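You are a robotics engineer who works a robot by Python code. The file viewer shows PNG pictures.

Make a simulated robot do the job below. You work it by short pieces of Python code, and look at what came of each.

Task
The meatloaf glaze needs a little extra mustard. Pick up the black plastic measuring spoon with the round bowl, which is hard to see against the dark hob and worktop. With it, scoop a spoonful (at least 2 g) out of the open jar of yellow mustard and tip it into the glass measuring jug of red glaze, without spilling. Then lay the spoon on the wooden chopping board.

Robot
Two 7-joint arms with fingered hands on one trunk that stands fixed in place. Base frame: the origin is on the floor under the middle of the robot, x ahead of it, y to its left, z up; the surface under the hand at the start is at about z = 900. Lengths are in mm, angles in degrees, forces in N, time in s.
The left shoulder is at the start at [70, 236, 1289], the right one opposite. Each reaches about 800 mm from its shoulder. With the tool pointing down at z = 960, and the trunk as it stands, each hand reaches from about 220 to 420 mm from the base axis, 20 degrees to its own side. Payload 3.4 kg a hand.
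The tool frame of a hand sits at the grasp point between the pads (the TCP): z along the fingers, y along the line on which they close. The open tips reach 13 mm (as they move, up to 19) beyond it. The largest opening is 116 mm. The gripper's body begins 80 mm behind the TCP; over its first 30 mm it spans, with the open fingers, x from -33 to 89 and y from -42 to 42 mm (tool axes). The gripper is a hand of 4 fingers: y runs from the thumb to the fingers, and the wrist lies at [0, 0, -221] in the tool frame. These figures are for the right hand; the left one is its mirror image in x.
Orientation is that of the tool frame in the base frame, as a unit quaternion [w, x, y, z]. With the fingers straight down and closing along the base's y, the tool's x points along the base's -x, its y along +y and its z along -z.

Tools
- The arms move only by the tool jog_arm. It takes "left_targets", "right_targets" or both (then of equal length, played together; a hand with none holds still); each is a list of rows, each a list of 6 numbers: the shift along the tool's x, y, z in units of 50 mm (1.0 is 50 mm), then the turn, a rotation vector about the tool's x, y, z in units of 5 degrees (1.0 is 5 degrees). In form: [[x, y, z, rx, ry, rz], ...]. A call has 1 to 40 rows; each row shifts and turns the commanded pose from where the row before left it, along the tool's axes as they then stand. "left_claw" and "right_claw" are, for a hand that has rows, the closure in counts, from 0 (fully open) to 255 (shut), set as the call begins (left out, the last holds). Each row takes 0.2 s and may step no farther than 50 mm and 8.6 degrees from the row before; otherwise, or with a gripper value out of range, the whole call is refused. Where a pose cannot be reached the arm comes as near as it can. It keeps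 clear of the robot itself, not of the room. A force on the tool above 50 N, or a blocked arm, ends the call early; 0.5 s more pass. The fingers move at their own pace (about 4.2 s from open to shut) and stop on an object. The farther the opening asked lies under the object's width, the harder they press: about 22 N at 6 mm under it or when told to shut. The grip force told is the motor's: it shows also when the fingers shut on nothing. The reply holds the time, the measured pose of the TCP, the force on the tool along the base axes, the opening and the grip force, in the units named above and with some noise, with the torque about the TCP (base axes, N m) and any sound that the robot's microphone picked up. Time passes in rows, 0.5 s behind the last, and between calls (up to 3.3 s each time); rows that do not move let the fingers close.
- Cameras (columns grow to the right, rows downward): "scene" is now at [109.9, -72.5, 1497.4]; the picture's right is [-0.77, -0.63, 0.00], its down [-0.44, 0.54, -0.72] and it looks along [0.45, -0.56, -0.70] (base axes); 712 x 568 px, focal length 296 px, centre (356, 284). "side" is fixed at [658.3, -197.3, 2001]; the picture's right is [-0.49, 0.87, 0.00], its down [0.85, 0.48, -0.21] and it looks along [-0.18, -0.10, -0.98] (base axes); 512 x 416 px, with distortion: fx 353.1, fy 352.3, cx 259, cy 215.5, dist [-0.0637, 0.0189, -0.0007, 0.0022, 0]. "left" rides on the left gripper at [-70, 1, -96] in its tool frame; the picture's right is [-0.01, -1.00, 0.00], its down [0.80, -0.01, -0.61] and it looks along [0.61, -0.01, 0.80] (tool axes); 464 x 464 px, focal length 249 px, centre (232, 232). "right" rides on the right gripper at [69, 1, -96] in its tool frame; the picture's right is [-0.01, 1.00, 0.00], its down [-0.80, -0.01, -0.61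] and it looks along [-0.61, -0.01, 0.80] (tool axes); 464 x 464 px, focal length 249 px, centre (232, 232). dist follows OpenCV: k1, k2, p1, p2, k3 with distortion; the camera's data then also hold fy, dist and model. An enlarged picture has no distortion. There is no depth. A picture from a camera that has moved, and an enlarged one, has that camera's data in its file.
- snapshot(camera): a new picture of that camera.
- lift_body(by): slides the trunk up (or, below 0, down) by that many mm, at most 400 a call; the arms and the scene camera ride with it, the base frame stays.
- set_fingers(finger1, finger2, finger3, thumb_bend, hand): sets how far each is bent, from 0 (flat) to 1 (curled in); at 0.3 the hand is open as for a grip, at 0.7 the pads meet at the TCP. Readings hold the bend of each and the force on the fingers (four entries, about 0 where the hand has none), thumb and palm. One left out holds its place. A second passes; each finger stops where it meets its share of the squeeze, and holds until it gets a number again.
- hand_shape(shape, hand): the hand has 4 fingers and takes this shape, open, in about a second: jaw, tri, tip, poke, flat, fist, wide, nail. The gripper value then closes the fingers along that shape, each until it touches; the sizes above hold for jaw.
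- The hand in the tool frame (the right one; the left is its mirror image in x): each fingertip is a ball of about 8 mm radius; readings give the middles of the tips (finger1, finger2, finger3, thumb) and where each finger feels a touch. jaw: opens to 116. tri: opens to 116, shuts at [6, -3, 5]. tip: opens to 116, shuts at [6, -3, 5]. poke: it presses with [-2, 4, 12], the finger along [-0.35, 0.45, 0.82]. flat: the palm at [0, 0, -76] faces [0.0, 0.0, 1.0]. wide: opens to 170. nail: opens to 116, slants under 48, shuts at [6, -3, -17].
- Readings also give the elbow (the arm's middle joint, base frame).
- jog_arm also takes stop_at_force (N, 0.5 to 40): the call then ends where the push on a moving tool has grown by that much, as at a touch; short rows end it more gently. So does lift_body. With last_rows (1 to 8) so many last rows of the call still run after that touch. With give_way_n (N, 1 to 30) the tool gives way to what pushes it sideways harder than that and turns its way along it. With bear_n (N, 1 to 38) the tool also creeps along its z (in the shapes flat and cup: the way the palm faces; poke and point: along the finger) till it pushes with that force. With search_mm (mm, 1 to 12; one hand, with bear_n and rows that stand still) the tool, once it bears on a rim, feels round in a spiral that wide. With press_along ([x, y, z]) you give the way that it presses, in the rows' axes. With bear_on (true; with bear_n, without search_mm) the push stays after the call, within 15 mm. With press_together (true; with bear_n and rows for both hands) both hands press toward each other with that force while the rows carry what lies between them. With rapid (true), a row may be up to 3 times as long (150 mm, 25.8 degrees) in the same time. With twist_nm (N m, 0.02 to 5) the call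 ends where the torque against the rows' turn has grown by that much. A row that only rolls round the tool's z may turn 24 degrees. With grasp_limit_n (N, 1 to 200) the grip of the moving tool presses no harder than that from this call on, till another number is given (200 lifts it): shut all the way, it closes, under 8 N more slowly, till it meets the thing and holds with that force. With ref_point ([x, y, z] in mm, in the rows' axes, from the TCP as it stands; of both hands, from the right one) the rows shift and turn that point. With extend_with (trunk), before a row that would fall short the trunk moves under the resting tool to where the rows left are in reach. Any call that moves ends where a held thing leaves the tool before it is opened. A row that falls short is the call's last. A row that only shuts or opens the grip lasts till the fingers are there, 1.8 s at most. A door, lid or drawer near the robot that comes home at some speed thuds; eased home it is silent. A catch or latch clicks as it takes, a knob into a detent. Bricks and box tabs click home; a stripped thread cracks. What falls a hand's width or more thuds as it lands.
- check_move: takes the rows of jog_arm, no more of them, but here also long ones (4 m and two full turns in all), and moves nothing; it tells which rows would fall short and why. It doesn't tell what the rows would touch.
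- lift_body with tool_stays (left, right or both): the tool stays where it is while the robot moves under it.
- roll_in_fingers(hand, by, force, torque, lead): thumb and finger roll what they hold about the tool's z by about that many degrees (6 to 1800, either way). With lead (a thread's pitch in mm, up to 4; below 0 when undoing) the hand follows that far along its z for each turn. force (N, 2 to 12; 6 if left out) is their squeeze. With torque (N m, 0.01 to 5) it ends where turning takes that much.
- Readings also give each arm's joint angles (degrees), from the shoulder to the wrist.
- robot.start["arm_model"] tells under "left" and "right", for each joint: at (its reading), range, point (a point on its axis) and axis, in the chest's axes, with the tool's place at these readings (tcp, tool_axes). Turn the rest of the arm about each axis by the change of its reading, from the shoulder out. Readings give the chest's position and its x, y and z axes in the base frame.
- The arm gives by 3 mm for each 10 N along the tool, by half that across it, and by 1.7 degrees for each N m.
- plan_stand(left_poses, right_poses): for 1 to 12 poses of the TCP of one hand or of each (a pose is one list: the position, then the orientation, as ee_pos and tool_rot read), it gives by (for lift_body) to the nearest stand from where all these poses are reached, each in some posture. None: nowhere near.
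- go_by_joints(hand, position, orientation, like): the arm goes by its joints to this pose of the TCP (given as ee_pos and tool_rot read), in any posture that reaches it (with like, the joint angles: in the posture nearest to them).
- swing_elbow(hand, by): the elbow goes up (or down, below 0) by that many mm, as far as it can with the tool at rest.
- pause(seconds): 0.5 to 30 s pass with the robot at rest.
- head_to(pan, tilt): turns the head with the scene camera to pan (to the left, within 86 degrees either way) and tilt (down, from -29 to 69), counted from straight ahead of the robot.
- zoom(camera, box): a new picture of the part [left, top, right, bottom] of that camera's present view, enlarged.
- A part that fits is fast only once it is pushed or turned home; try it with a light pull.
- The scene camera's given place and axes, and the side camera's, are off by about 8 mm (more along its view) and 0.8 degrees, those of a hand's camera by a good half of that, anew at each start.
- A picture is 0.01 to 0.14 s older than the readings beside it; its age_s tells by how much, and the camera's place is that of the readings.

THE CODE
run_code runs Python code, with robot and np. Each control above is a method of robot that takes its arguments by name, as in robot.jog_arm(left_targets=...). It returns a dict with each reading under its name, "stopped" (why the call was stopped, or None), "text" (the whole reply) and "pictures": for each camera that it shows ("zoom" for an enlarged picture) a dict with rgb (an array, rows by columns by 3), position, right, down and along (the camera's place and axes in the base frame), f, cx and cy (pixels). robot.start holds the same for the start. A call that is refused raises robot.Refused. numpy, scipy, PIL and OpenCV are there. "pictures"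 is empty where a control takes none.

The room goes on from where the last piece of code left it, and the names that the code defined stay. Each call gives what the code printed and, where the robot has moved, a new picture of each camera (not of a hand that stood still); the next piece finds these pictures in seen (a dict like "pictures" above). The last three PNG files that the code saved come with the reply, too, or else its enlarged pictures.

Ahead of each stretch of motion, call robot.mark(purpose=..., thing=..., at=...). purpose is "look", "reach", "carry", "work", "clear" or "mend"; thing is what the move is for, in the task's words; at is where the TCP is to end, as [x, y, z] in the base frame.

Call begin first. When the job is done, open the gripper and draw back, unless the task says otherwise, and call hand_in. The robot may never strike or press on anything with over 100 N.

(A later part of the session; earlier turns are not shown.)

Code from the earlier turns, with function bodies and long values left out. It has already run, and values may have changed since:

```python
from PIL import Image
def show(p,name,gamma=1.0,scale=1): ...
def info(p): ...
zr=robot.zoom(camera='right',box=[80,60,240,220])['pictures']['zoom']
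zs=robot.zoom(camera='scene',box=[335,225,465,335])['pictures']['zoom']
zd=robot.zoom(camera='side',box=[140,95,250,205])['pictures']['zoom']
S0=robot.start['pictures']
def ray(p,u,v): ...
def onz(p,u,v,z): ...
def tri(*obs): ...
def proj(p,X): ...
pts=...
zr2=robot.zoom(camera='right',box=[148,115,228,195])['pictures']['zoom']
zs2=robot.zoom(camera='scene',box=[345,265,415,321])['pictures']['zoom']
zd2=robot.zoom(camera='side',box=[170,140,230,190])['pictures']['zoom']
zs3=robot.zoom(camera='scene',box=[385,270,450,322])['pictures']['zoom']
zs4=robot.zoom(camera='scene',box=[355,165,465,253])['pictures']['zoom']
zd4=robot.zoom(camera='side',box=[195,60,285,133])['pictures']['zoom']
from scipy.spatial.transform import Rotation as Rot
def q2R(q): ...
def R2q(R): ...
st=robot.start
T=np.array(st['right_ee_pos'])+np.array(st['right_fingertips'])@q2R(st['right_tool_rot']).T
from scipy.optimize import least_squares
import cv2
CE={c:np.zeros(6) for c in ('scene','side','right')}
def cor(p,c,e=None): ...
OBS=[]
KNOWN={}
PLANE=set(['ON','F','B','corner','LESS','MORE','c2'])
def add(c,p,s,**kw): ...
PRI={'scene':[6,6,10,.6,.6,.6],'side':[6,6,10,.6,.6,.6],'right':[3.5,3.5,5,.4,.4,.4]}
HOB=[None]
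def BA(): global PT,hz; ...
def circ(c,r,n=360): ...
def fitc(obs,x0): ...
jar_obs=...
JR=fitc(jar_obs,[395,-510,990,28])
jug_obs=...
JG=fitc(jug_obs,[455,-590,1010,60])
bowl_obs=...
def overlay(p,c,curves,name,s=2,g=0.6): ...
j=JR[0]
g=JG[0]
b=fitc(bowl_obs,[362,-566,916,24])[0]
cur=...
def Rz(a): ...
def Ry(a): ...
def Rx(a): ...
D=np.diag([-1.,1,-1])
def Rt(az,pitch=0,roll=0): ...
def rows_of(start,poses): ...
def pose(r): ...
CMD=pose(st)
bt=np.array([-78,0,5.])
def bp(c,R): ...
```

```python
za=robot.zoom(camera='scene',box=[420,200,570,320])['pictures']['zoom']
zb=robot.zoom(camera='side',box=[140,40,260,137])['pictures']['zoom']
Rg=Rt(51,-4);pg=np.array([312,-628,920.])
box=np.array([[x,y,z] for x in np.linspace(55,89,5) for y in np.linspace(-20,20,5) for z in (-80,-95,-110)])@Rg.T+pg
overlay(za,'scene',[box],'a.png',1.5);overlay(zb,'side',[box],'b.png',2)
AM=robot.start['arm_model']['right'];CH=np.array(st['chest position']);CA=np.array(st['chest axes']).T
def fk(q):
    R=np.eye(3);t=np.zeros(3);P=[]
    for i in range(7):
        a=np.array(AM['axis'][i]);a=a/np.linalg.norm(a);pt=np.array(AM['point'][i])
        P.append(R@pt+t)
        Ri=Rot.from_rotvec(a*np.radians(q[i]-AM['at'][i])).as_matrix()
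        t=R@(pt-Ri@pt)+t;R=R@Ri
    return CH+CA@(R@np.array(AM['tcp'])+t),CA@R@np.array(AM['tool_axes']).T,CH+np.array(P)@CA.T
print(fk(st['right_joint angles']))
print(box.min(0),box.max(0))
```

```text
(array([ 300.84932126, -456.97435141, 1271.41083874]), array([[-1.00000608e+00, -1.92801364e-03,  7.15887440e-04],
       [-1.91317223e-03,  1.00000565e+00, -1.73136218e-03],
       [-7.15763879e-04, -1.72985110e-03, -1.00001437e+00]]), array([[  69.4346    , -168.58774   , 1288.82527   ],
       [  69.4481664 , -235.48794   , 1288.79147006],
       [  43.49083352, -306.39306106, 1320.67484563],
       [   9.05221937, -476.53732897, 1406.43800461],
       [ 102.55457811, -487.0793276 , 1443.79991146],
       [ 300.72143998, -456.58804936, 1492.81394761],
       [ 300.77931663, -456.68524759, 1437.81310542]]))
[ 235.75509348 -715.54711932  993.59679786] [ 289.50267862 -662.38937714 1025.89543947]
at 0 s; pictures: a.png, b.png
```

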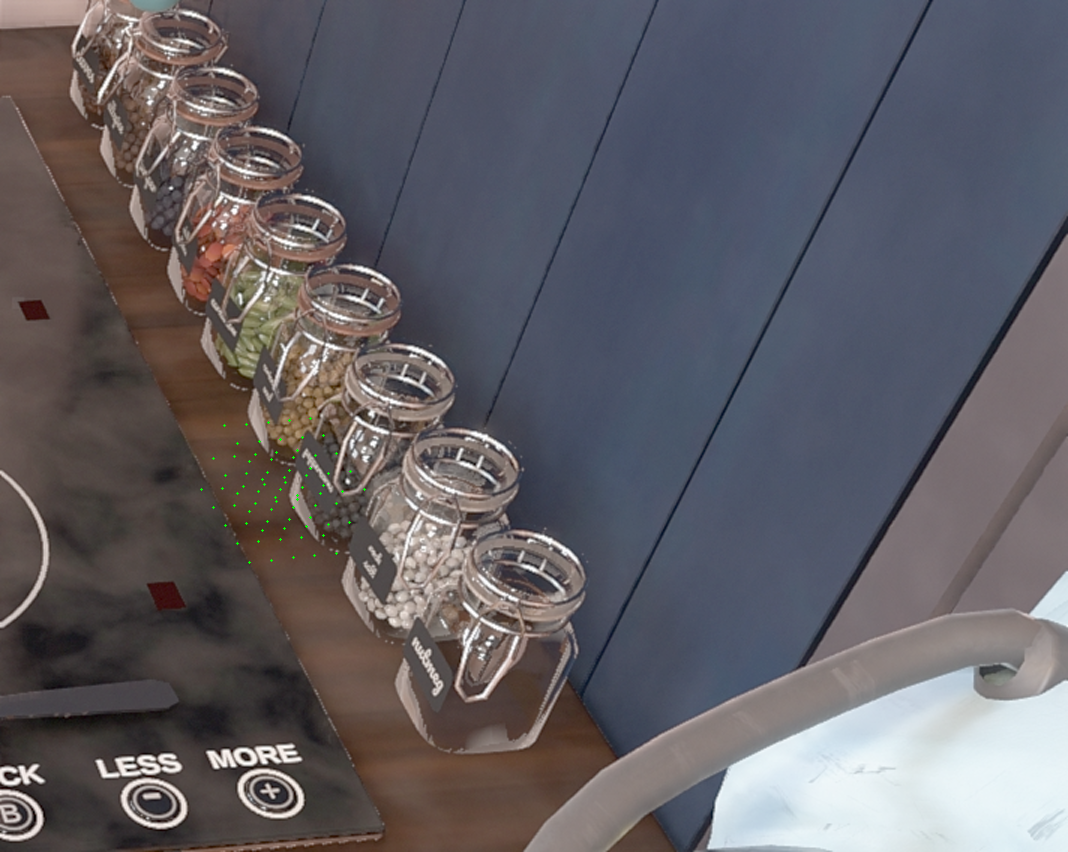

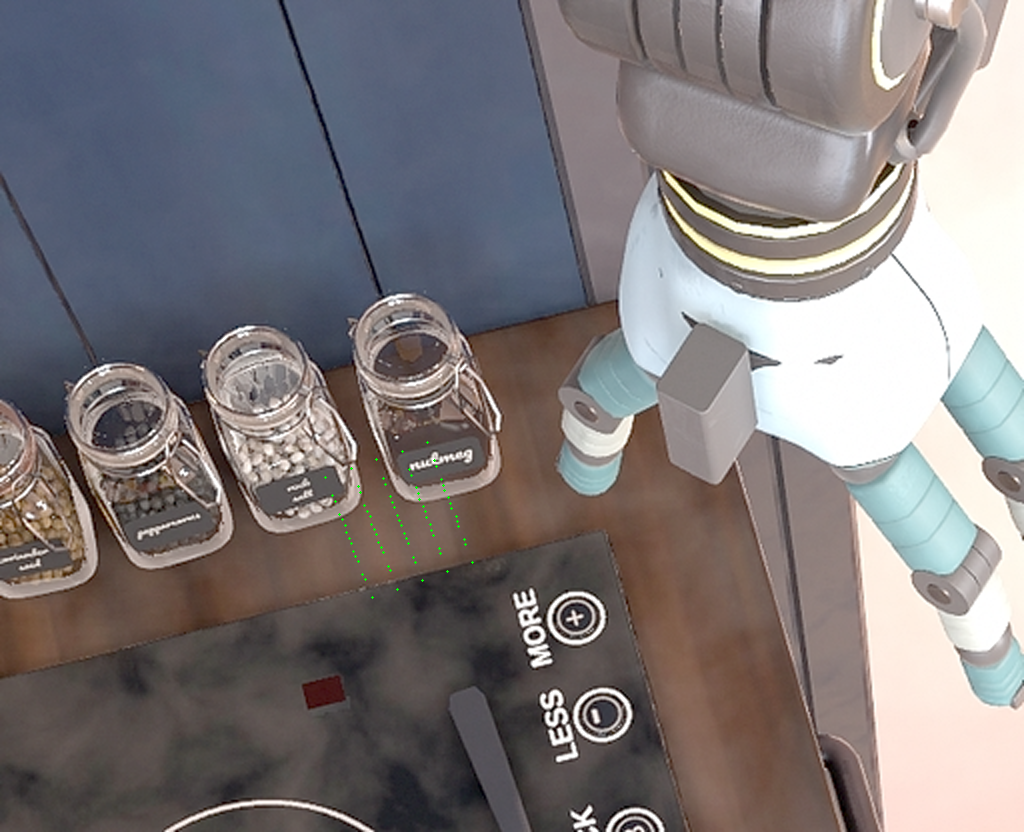

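```python
def ease(n):
    t=np.arange(1,n+1)/n;return t*t*(3-2*t)
def bez(P,t):
    P=[np.array(p,float) for p in P]
    while len(P)>1:P=[a*(1-t)+b*t for a,b in zip(P,P[1:])]
    return P[0]
def rint(R0,R1,t):return R0@Rot.from_rotvec(Rot.from_matrix(R0.T@R1).as_rotvec()*t).as_matrix()
def path(a,b,n,via=()):
    return [(bez([a[0],*via,b[0]],t),rint(a[1],b[1],t)) for t in ease(n)]
def rep(r):
    p,R=pose(r)
    print('stopped',r['stopped'],'t',r['time_s'],'pos',p,'err',(p-CMD[0]).round(1),np.degrees(Rot.from_matrix(CMD[1].T@R).as_rotvec()).round(2))
    print('\n'.join(l for l in r['text'].split('\n') if not l.startswith('left')))
def go(P,**kw):
    global CMD,last
    last=robot.jog_arm(right_targets=rows_of(CMD,P),**kw)
    CMD=P[-1] if not last['stopped'] else pose(last)
    rep(last);return last
tgt=(np.array([312,-628,965.]),Rt(51,-3))
P=path(CMD,tgt,18,via=[[312,-628,1150]])
print(robot.check_move(right_targets=rows_of(CMD,P))['text'])
robot.mark(purpose='reach',thing='black plastic measuring spoon',at=[312,-628,920])
r=go(P,right_claw=190)
```

```text
every row is in reach
right fingertips at the last pose, as now bent (base frame): [[248.0, -599.0, 961.0], [272.0, -569.0, 963.0], [374.0, -652.0, 963.0], [350.0, -682.0, 961.0]]
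stopped None t 4.9 pos [ 311.1 -625.4  966.6] err [-0.9  2.6  1.6] [-0.26  0.08  0.08]
time_s: 4.9
right_ee_pos: [311.1, -625.4, 966.6]
right_tool_rot: [0.022, -0.43, 0.903, 0.013]
right_force: [-1.1, 0.2, 0.6]
right_torque: [-0.01, -0.04, -0.01]
right_grip_width: 28.3
right_grasp_force: 0.0
right_shape: jaw
right_bend: [0.6, 0.6, 0.6, 0.6]
right_finger forces: [0.0, 0.0, 0.0, 0.0, 0.0, 0.0]
right_fingertips: [[19.1, 22.3, 5.3], [-19.1, 22.1, 5.0], [-18.4, -21.6, 5.8], [18.7, -22.4, 4.6]]
right_joint angles: [38.1, 102.7, -68.1, 83.3, -72.1, 61.9, 16.8]
right_elbow: [57.6, -508.7, 1324.9]
right joints allow a turn about the tool's z of: [150.0, -190.0]
trunk travel left (down, up): [-796.0, 144.0]
chest position: [3.1, -3.7, 1288.7]
chest axes: [[1.0, 0.0, -0.0022], [0.0, 1.0, 0.0024], [0.0022, -0.0024, 1.0]]
head pan, tilt: [-50.8, 43.9]
at 5 s; pictures: scene, right, side
```

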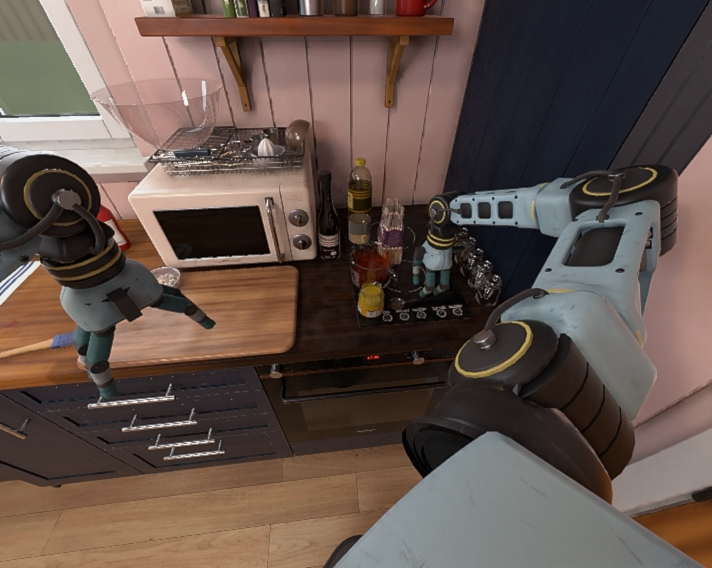

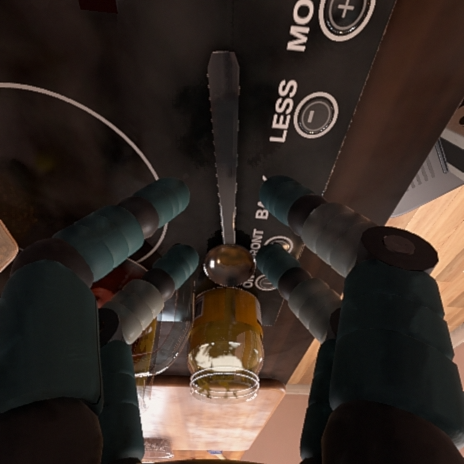

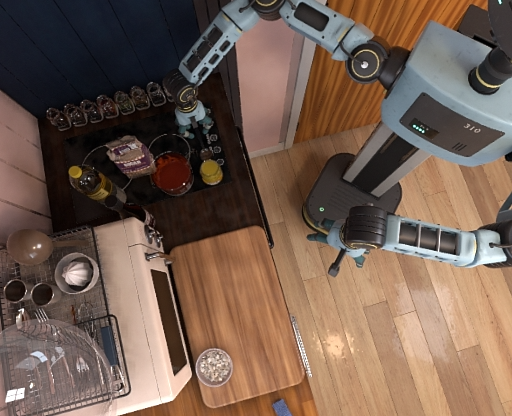

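```python
S1=seen
h1=robot.zoom(camera='right',box=[170,0,390,220])['pictures']['zoom'];show(h1,'a.png',0.5,2)
h2=robot.zoom(camera='right',box=[175,190,295,310])['pictures']['zoom'];show(h2,'b.png',0.5,2)
h3=robot.zoom(camera='right',box=[165,290,285,410])['pictures']['zoom'];show(h3,'c.png',0.7,2)
print(info(h1),info(h2),info(h3),info(S1['right']),info(S1['scene']),sep='\n')
for k in PT:print(k,(proj(cor(h1,'right'),PT[k])*2).round(),(proj(cor(h2,'right'),PT[k])*2).round())
```

```text
{'position': [266.0, -683.2, 1058.9], 'right': [-0.7707, 0.6373, 0.003], 'down': [0.4875, 0.5865, 0.6468], 'along': [0.4104, 0.4999, -0.7627], 'f': 525.5, 'cx': 130.8, 'cy': 489.3, 'age_s': 0.033}
{'position': [266.0, -683.2, 1058.9], 'right': [-0.7707, 0.6373, 0.003], 'down': [0.4875, 0.5865, 0.6468], 'along': [0.4104, 0.4999, -0.7627], 'f': 963.4, 'cx': 220.4, 'cy': 162.4, 'age_s': 0.033}
{'position': [266.0, -683.2, 1058.9], 'right': [-0.7707, 0.6373, 0.003], 'down': [0.4875, 0.5865, 0.6468], 'along': [0.4104, 0.4999, -0.7627], 'f': 963.4, 'cx': 259.1, 'cy': -224.3, 'age_s': 0.033}
{'position': [266.0, -683.2, 1058.9], 'right': [-0.7707, 0.6373, 0.003], 'down': [0.4875, 0.5865, 0.6468], 'along': [0.4104, 0.4999, -0.7627], 'f': 249.2, 'cx': 232.0, 'cy': 232.0, 'age_s': 0.033}
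{'position': [110.0, -73.1, 1497.9], 'right': [-0.775, -0.6319, 0.0002], 'down': [-0.4395, 0.5389, -0.7186], 'along': [0.454, -0.557, -0.6954], 'f': 296.2, 'cx': 356.0, 'cy': 284.0, 'age_s': 0.042}
B [523. 834.] [920.  60.]
F [ 465. 1032.] [813. 423.]
LESS [624. 483.] [1105. -583.]
MORE [760.  19.] [ 1354. -1435.]
ON [ 421. 1181.] [732. 695.]
corner [ 447. 1365.] [ 780. 1033.]
neck [ 258. 1014.] [434. 389.]
tip [244. 214.] [  409. -1077.]
at 5 s; pictures: a.png, b.png, c.png
```

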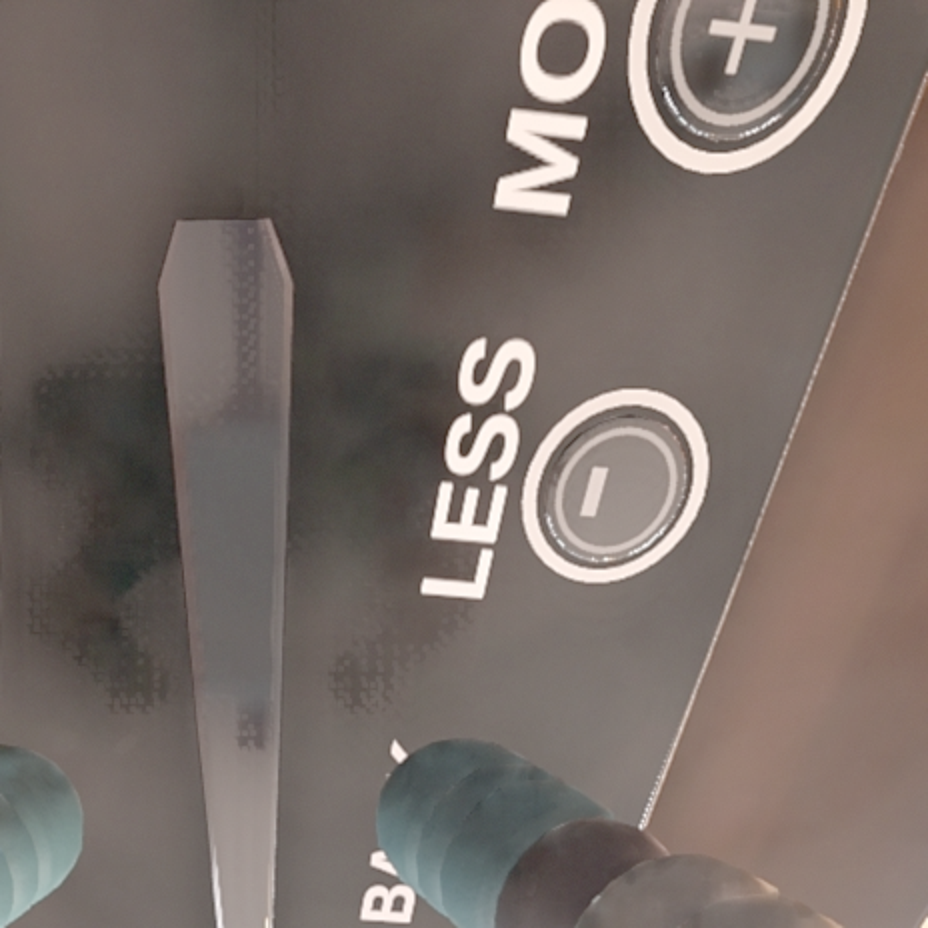

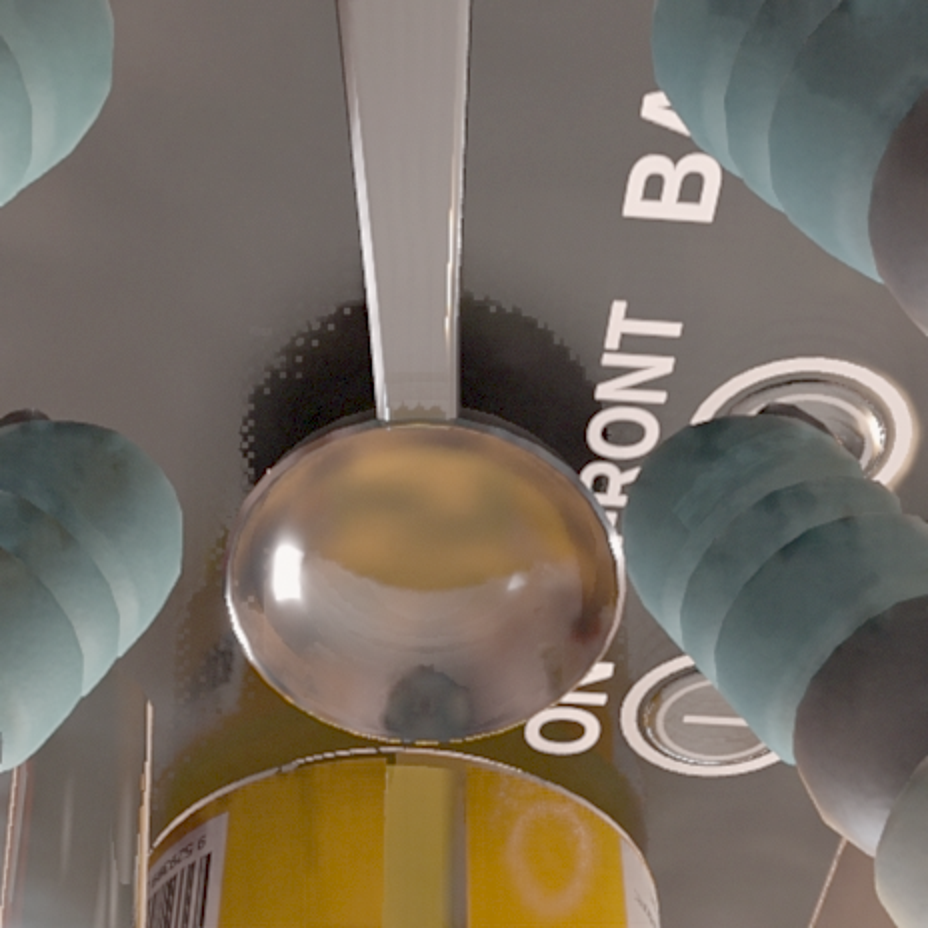

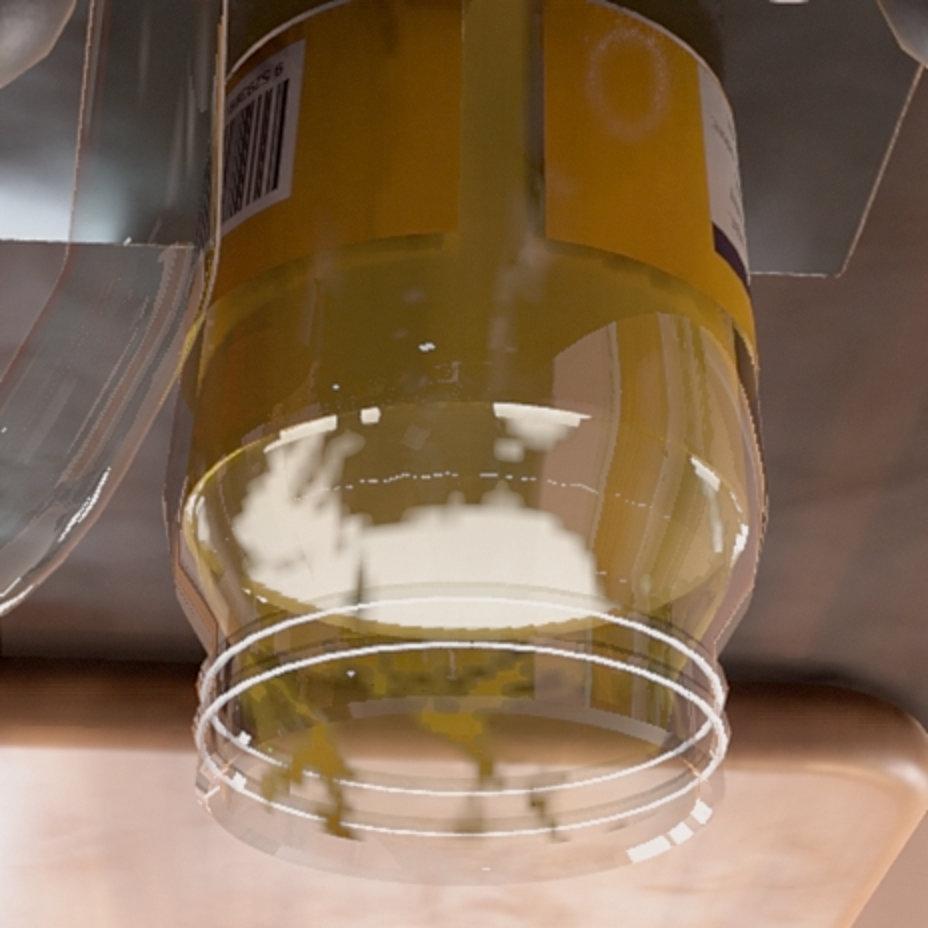

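```python
p0,R0=pose(st);c0=S0['right']
A0=np.array([c0['right'],c0['down'],c0['along']]).T
camR=R0.T@A0;camp=R0.T@(np.array(c0['position'])-p0);print(camp)
def tool_of(p):
    A=np.array([p['right'],p['down'],p['along']]).T;R=A@np.linalg.inv(camR);U,_,Vt=np.linalg.svd(R);R=U@Vt
    return np.array(p['position'])-R@camp,R
p1,R1=tool_of(h1);print(p1,np.degrees(Rot.from_matrix(CMD[1].T@R1).as_rotvec()))
sn=robot.snapshot(camera='right');print(sn['text'])
add('right',h1,2,LESS=(616,486),tip=(224,220),MORE=(745,30))
add('right',h2,2,neck=(417,418),F=(802,438),ON=(715,715))
add('right',h3,2,corner=(838,275))
ft=np.array([[19,22.15,5.1],[-19,22.15,5.1],[-19,-22.15,5.1],[19,-22.15,5.1]])@R1.T+p1
for i in range(4):KNOWN['u%d'%i]=ft[i]
add('right',h1,2,u0=(456,817),u3=(5,822));add('right',h2,2,u1=(738,535),u2=(66,538))
BA()
s1=robot.zoom(camera='scene',box=[390,262,465,322])['pictures']['zoom']
overlay(s1,'scene',[ft],'a.png',1.5)
d1=robot.zoom(camera='side',box=[165,110,235,167])['pictures']['zoom']
overlay(d1,'side',[ft],'b.png',2)
# handle profile
dh=PT['neck']-PT['tip'];dh[2]=0;L=np.linalg.norm(dh);dh/=L;nh=np.array([-dh[1],dh[0],0]);print(L,np.degrees(np.arctan2(dh[1],dh[0])))
q=cor(zs3,'scene')
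for u,v in [(35,545),(331,524),(405,504),(520,491),(620,480),(720,470),(820,463),(930,457),(974,451)]:
    o,d=ray(q,u/1.5,v/1.5);X=o+d*((PT['neck']-o)@nh)/(d@nh);print(round((PT['neck']-X)@dh,1),round(X[2]-hz,1))
```

```text
[ 68.7   1.8 -96.7]
[ 313.71501883 -626.94969551  965.98606013] [-0.16760294 -0.04925437  0.13741493]
taken
scene [ 7.12 -8.64  1.72  0.14  0.12  0.12]
side [-1.9  -7.29  2.81 -0.14 -0.01 -0.32]
right [ 2.15 -6.4   6.7  -0.34 -0.2  -0.05]
rms 0.7123643452786889 hob 905.0375050430865 1.0361661078105695 [0.65476373 0.76094687 1.06994185]
B [ 293.3 -582.6  905.1]
F [ 324.9 -550.7  905.1]
LESS [ 255.  -621.6  904.9]
MORE [ 223.5 -653.6  905.1]
ON [ 356.7 -518.9  905.2]
corner [ 395.5 -449.5  904.8]
neck [ 346.6 -586.4  915.5]
tip [ 275.  -675.5  906.1]
114.41617340175992 51.21769655438929
-51.3 16.5
-0.2 9.8
12.3 11.8
32.5 10.4
50.3 9.0
68.2 7.4
86.5 5.1
106.9 2.0
114.9 1.7
at 5 s; pictures: a.png, b.png
```

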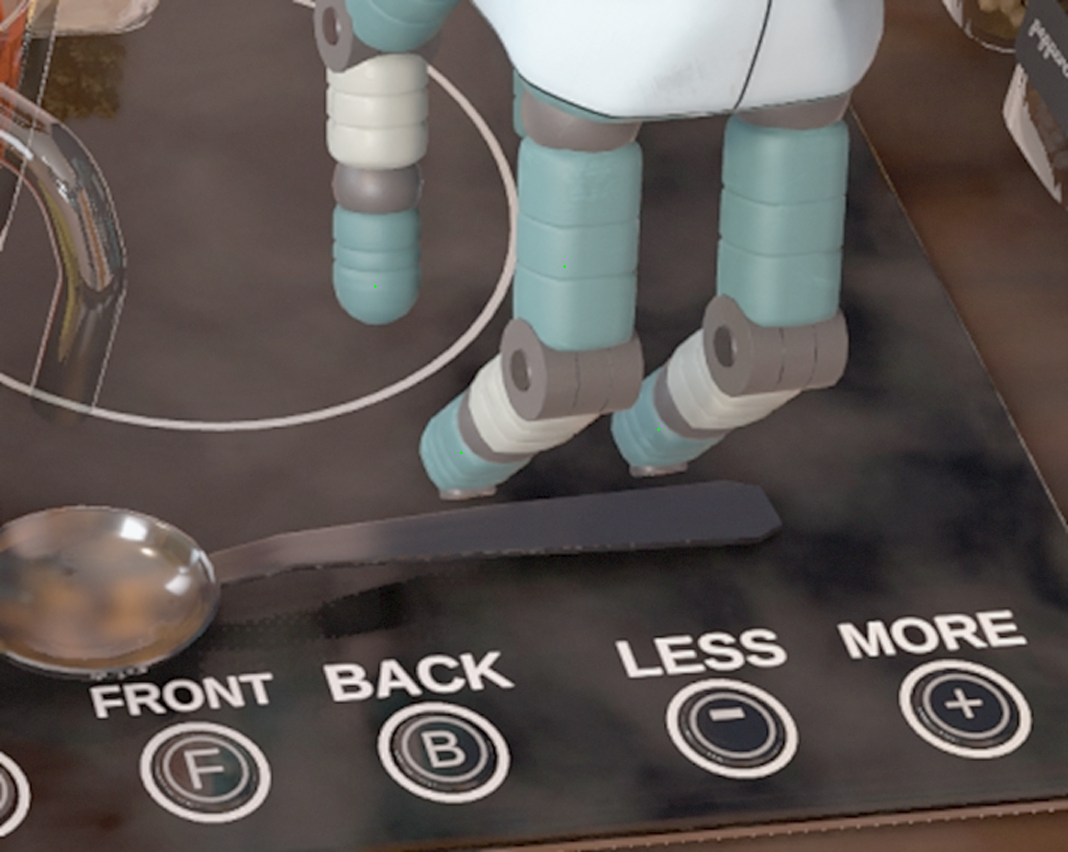

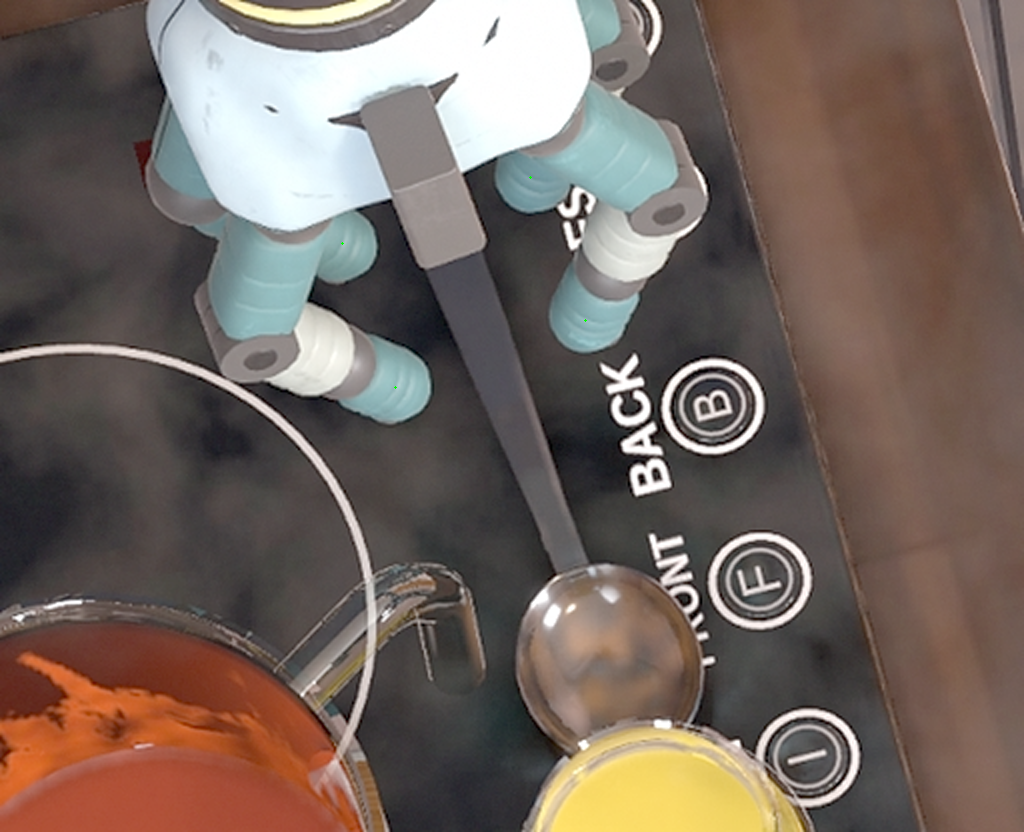

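```python
OFF=p1-CMD[0]   # camera-consistent pose minus commanded
g=PT['neck']-49*dh
Rg=Rt(51.3,-2.5)
a=np.array([g[0],g[1],921.5])-OFF
P=[(bez([CMD[0],[a[0],a[1],945],a],t),rint(CMD[1],Rg,t)) for t in [.1,.2,.3,.4,.5,.6,.7,.8,.89,.96,1]]
P+=[(a-[0,0,dz],Rg) for dz in (0.8,1.5,2.1,2.6,3.1,3.6)]
r=go(P,stop_at_force=2.0)
h4=robot.zoom(camera='right',box=[140,140,320,320])['pictures']['zoom'];show(h4,'a.png',0.5,2)
s4=robot.zoom(camera='scene',box=[385,270,455,326])['pictures']['zoom'];show(s4,'b.png',0.5,1.5)
print(tool_of(h4)[0],g)
```

```text
stopped None t 8.7 pos [ 313.2 -623.7  920. ] err [-1.   1.9  3.1] [-0.09  0.04 -0.14]
time_s: 8.7
right_ee_pos: [313.2, -623.7, 920.0]
right_tool_rot: [0.019, -0.434, 0.901, 0.01]
right_force: [0.4, 0.6, 0.8]
right_torque: [-0.03, 0.06, 0.01]
right_grip_width: 28.6
right_grasp_force: 0.1
right_shape: jaw
right_bend: [0.6, 0.6, 0.6, 0.6]
right_finger forces: [1.3, 0.0, 0.1, 0.1, 0.4, 0.0]
right_fingertips: [[19.2, 22.9, 5.2], [-19.1, 22.1, 5.0], [-18.4, -21.6, 5.8], [19.0, -21.8, 5.2]]
right_touch: [[22.2, 25.3, 13.5], -, -, [23.5, -23.8, 14.2]]
right_joint angles: [35.4, 97.4, -70.7, 79.6, -73.1, 56.4, 16.4]
right_elbow: [74.4, -508.2, 1301.2]
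right joints allow a turn about the tool's z of: [150.0, -180.0]
trunk travel left (down, up): [-796.0, 144.0]
chest position: [2.5, -2.7, 1289.8]
chest axes: [[1.0, 0.0, -0.0021], [0.0, 1.0, 0.002], [0.0021, -0.002, 1.0]]
head pan, tilt: [-50.8, 43.9]
[ 314.87718686 -625.35097928  919.31989401] [ 315.95681188 -624.55032708  915.46515317]
at 9 s; pictures: scene, right, side, a.png, b.png
```

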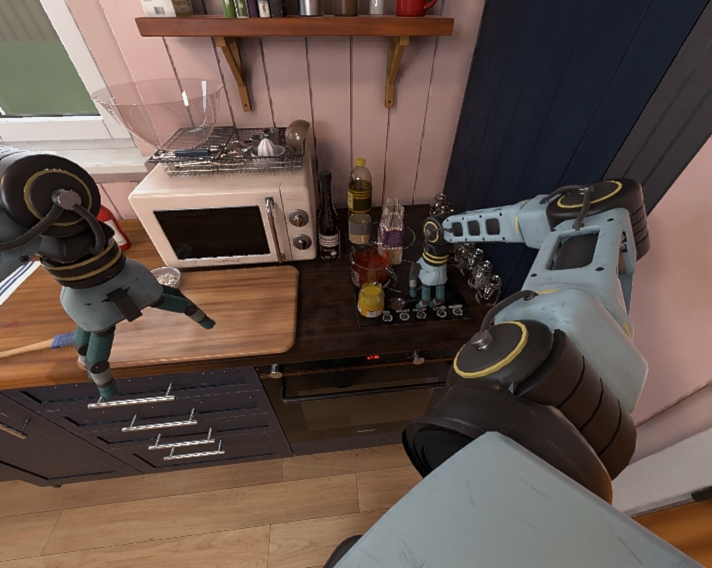

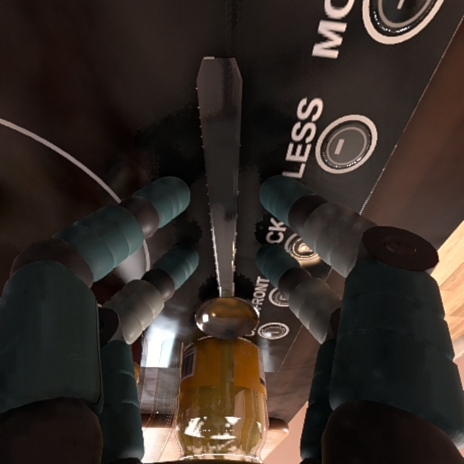

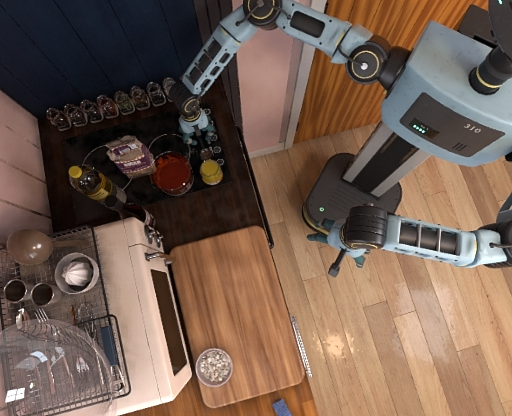

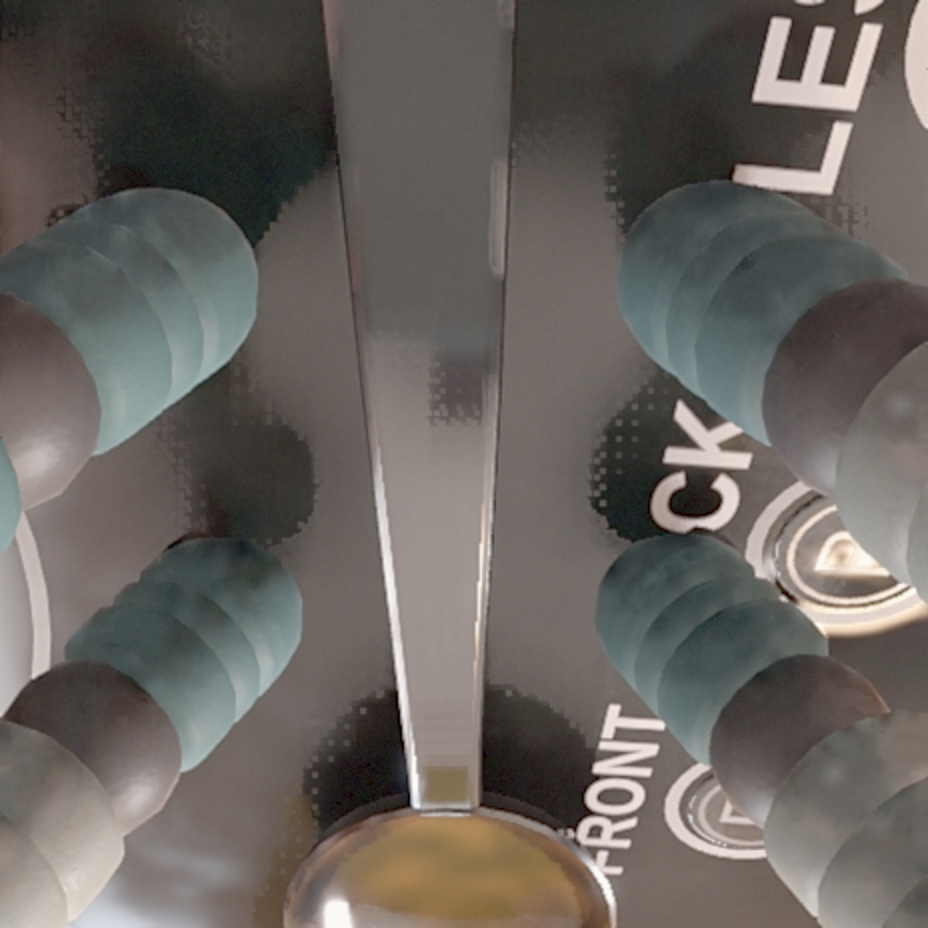

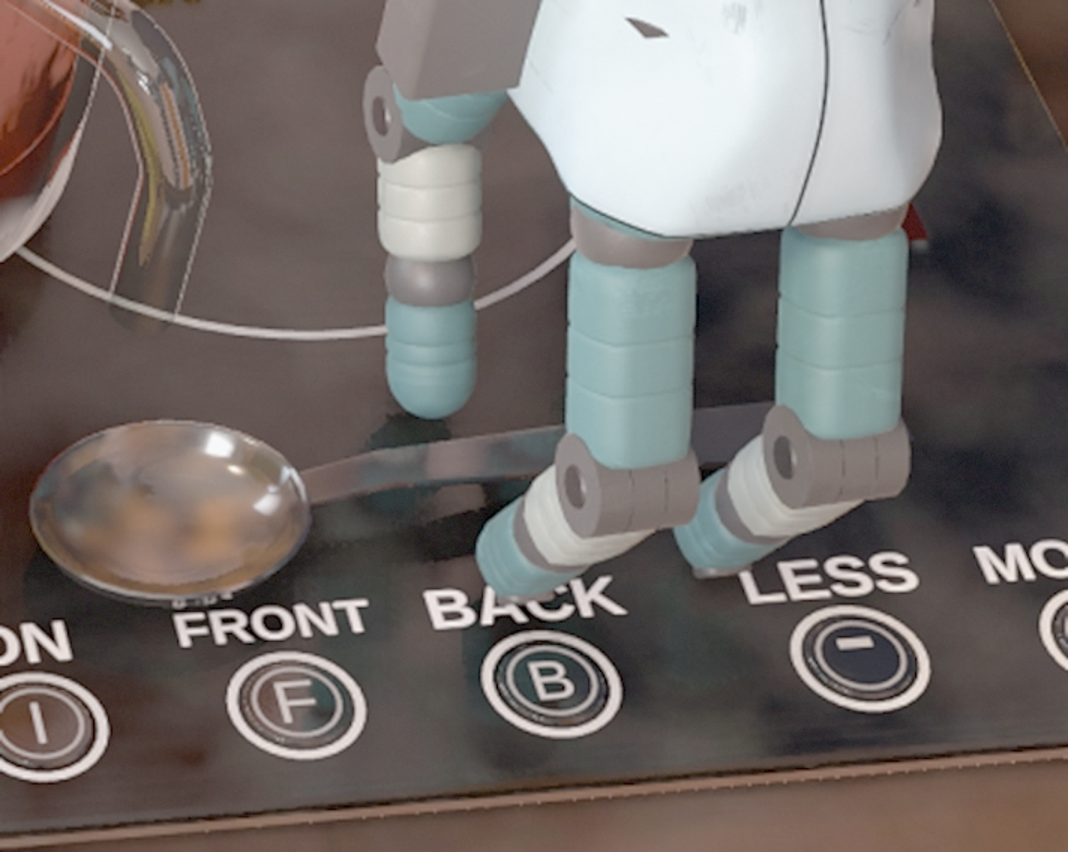

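```python
r=go([CMD]*4,right_claw=255,grasp_limit_n=12)
h5=robot.zoom(camera='right',box=[130,150,320,340])['pictures']['zoom'];show(h5,'a.png',0.5,2)
s5=robot.zoom(camera='scene',box=[385,270,455,326])['pictures']['zoom'];show(s5,'b.png',0.5,1.5)
```

```text
stopped None t 10.7 pos [ 312.6 -624.5  919.9] err [-1.6  1.1  3. ] [-0.14  0.14 -0.03]
time_s: 10.7
right_ee_pos: [312.6, -624.5, 919.9]
right_tool_rot: [0.018, -0.433, 0.901, 0.01]
right_force: [-0.4, 0.0, 4.5]
right_mean force: [-0.08, 0.13, 2.85]
right_torque: [-0.09, 0.07, -0.04]
right_grip_width: 7.8
right_grasp_force: 11.9
right_shape: jaw
right_bend: [0.67, 0.68, 0.69, 0.67]
right_finger forces: [11.0, 10.5, 10.4, 0.1, 10.8, 0.0]
right_fingertips: [[19.1, 12.2, 3.9], [-19.1, 10.8, 4.6], [-19.9, -10.5, 4.6], [19.0, -10.7, 3.6]]
right_touch: [[18.7, 6.8, 6.4], [-17.9, 4.7, 6.1], [-17.8, -5.0, 6.3], [16.9, -5.7, 5.8]]
right_joint angles: [35.4, 97.4, -70.6, 79.6, -73.3, 56.5, 16.5]
right_elbow: [74.4, -508.2, 1301.2]
right joints allow a turn about the tool's z of: [150.0, -180.0]
trunk travel left (down, up): [-796.0, 144.0]
chest position: [2.3, -2.5, 1289.8]
chest axes: [[1.0, 0.0, -0.002], [0.0, 1.0, 0.0018], [0.002, -0.0018, 1.0]]
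head pan, tilt: [-50.8, 43.9]
at 11 s; pictures: scene, right, side, a.png, b.png
```

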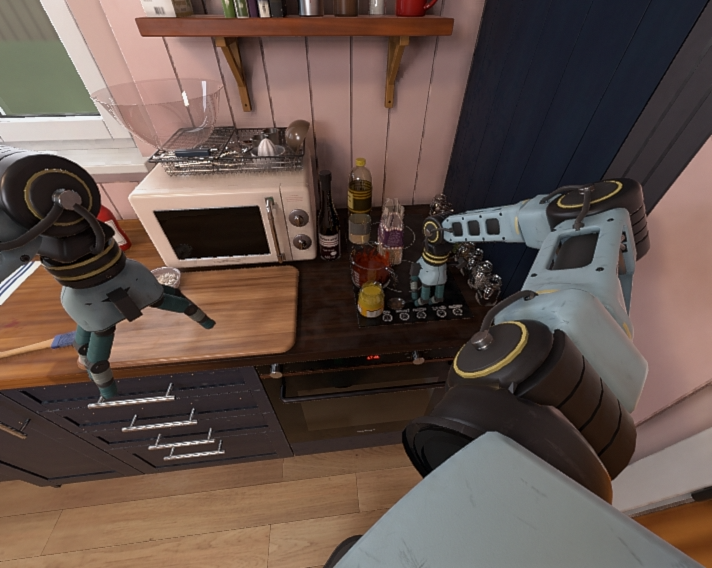

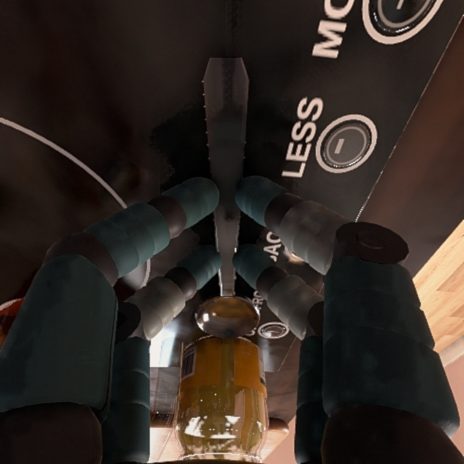

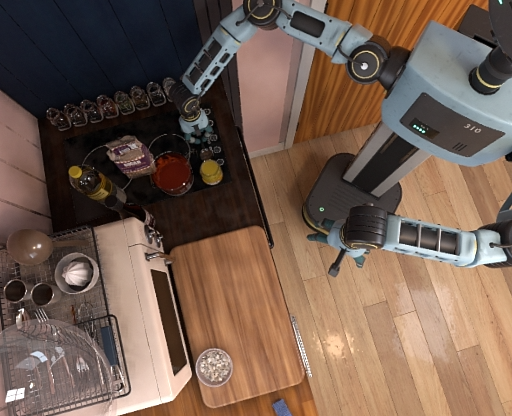

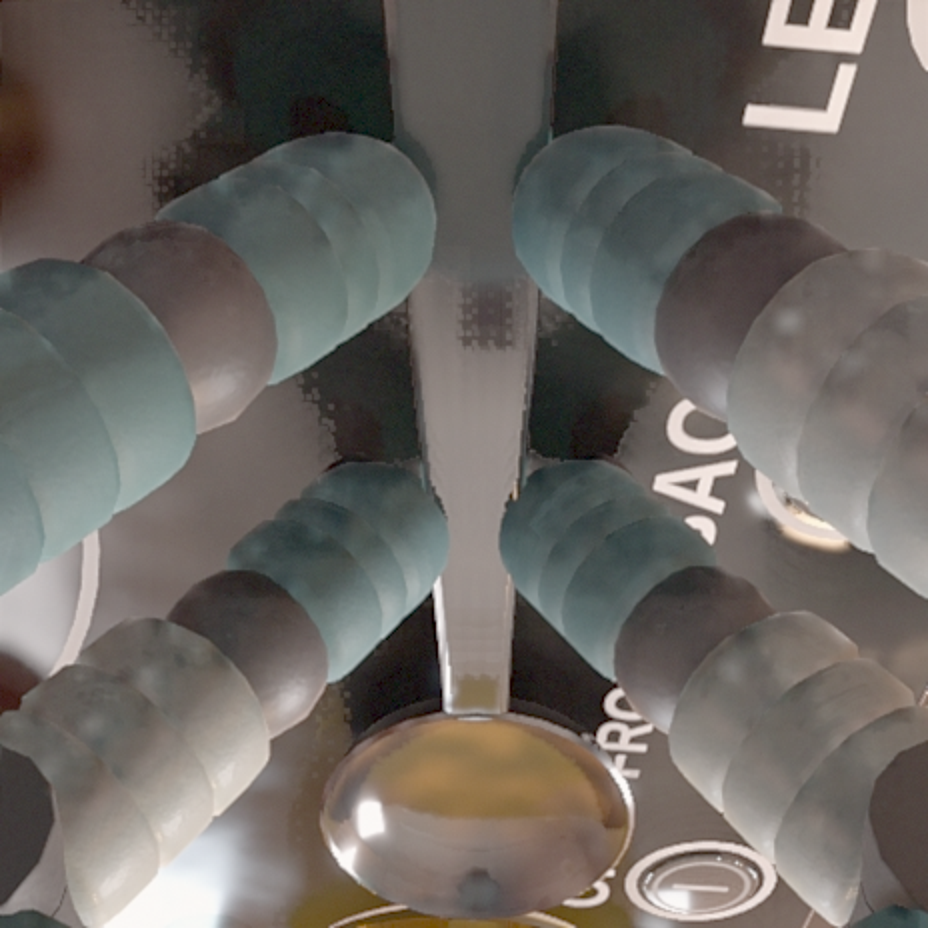

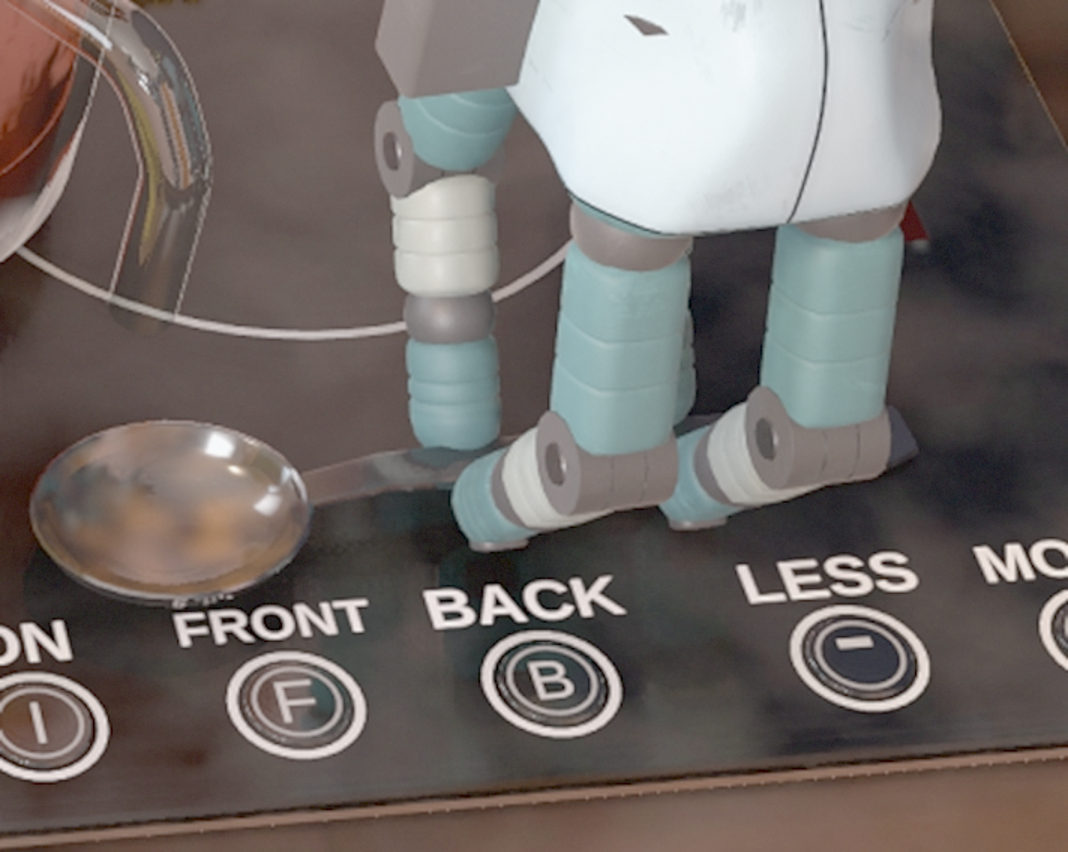

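```python
def ell(x,n=720):
    cx,cy,cz,a,b,az,pt=x
    t=np.linspace(0,2*np.pi,n,endpoint=False)
    return np.array([cx,cy,cz])+np.stack([a*np.cos(t),b*np.sin(t),0*t],1)@(Rz(az)@Ry(pt)).T
def fite(obs,x0,free,roll=0):
    x0=np.array(x0,float)
    def f(y):
        x=x0.copy();x[free]=y;R=Rz(x[5])@Ry(x[6]);r=[]
        for c,p,s,L in obs:
            q=cor(p,c)
            for u,v in L:
                o,d=ray(q,u/s,v/s);o=R.T@(o-x[:3]);d=R.T@d;X=o-d*o[2]/d[2]
                r.append((np.hypot(X[0]/x[3],X[1]/x[4])-1)*22)
        return r
    s=least_squares(f,x0[free]);x=x0.copy();x[free]=s.x;return x.round(2),s.fun.round(1)
bo=bowl_obs+[('right',h2,2,[(227,590),(626,580),(425,743),(300,445),(550,445),(290,700),(570,692),(245,495),(603,495)])]
BE=fite(bo,[362,-566,918,24,21.5,51.2,-5],[0,1,2,3,4,6]);print(BE)
jo=jar_obs+[('right',h3,2,[(465,885),(203,795),(720,795),(465,699),(300,865),(640,862)])]
JR=fitc(jo,[408,-515,986,26]);print(JR)
ML=fitc([('right',h3,2,[(465,400),(187,520),(748,525),(465,640),(280,430),(650,432),(260,600),(670,603)]),('scene',zs2,1.5,[(410,316),(218,445),(592,455),(410,586),(290,555),(520,560)]),('right',zr2,2,[(600,443),(450,490),(740,495)]),('side',zd2,2,[(680,655),(780,618),(590,625)])],[408,-515,961,31]);print(ML)
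print(fitc([('scene',zs2,1.5,[(410,442),(268,340),(555,345),(410,246),(310,415),(505,417)]),('side',zd2,2,[(675,334),(548,470),(802,450),(660,577),(585,548),(755,540)]),('right',zr2,2,[(570,560),(415,680),(750,720),(460,590),(690,612)])],[408,-515,986,23]))
JG=fitc(jug_obs,[455,-590,1010,60]);print(JG)
j=JR[0]
cur=[circ(j[:3],j[3],120),circ(j[:3],23.5,120),circ(ML[0][:3],ML[0][3],120),circ(j[:3]-[0,0,12],25.8,120),ell(BE[0],120)]
overlay(h3,'right',cur,'a.png');overlay(h2,'right',cur,'b.png')
d6=robot.zoom(camera='side',box=[195,155,229,183])['pictures']['zoom'];overlay(d6,'side',cur[:2],'c.png',2,1.0)
```

```text
(array([ 3.6226e+02, -5.6651e+02,  9.1561e+02,  2.5150e+01,  2.0930e+01,
        5.1200e+01, -7.4000e-01]), array([ 0. ,  0.8, -0.3, -0.1,  0.3,  0.4,  0.2, -0.6, -0.2, -0.2,  0. ,
       -0.7,  0.6, -0.6, -0.2, -0.4,  0.4,  0.3, -0.5, -0.2, -0.5,  0. ,
       -0.2,  0.3,  0.6, -0.1, -0.3,  0.4,  0.6]))
(array([ 408.8, -515.4,  984.9,   25.9]), np.float64(2.2))
(array([ 408.9, -516.4,  959. ,   30.8]), np.float64(1.5))
(array([ 408.6, -515.1,  985.6,   23.4]), np.float64(1.2))
(array([ 480.4, -610.9,  995.1,   62.2]), np.float64(2.0))
at 11 s; pictures: a.png, b.png, c.png
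```

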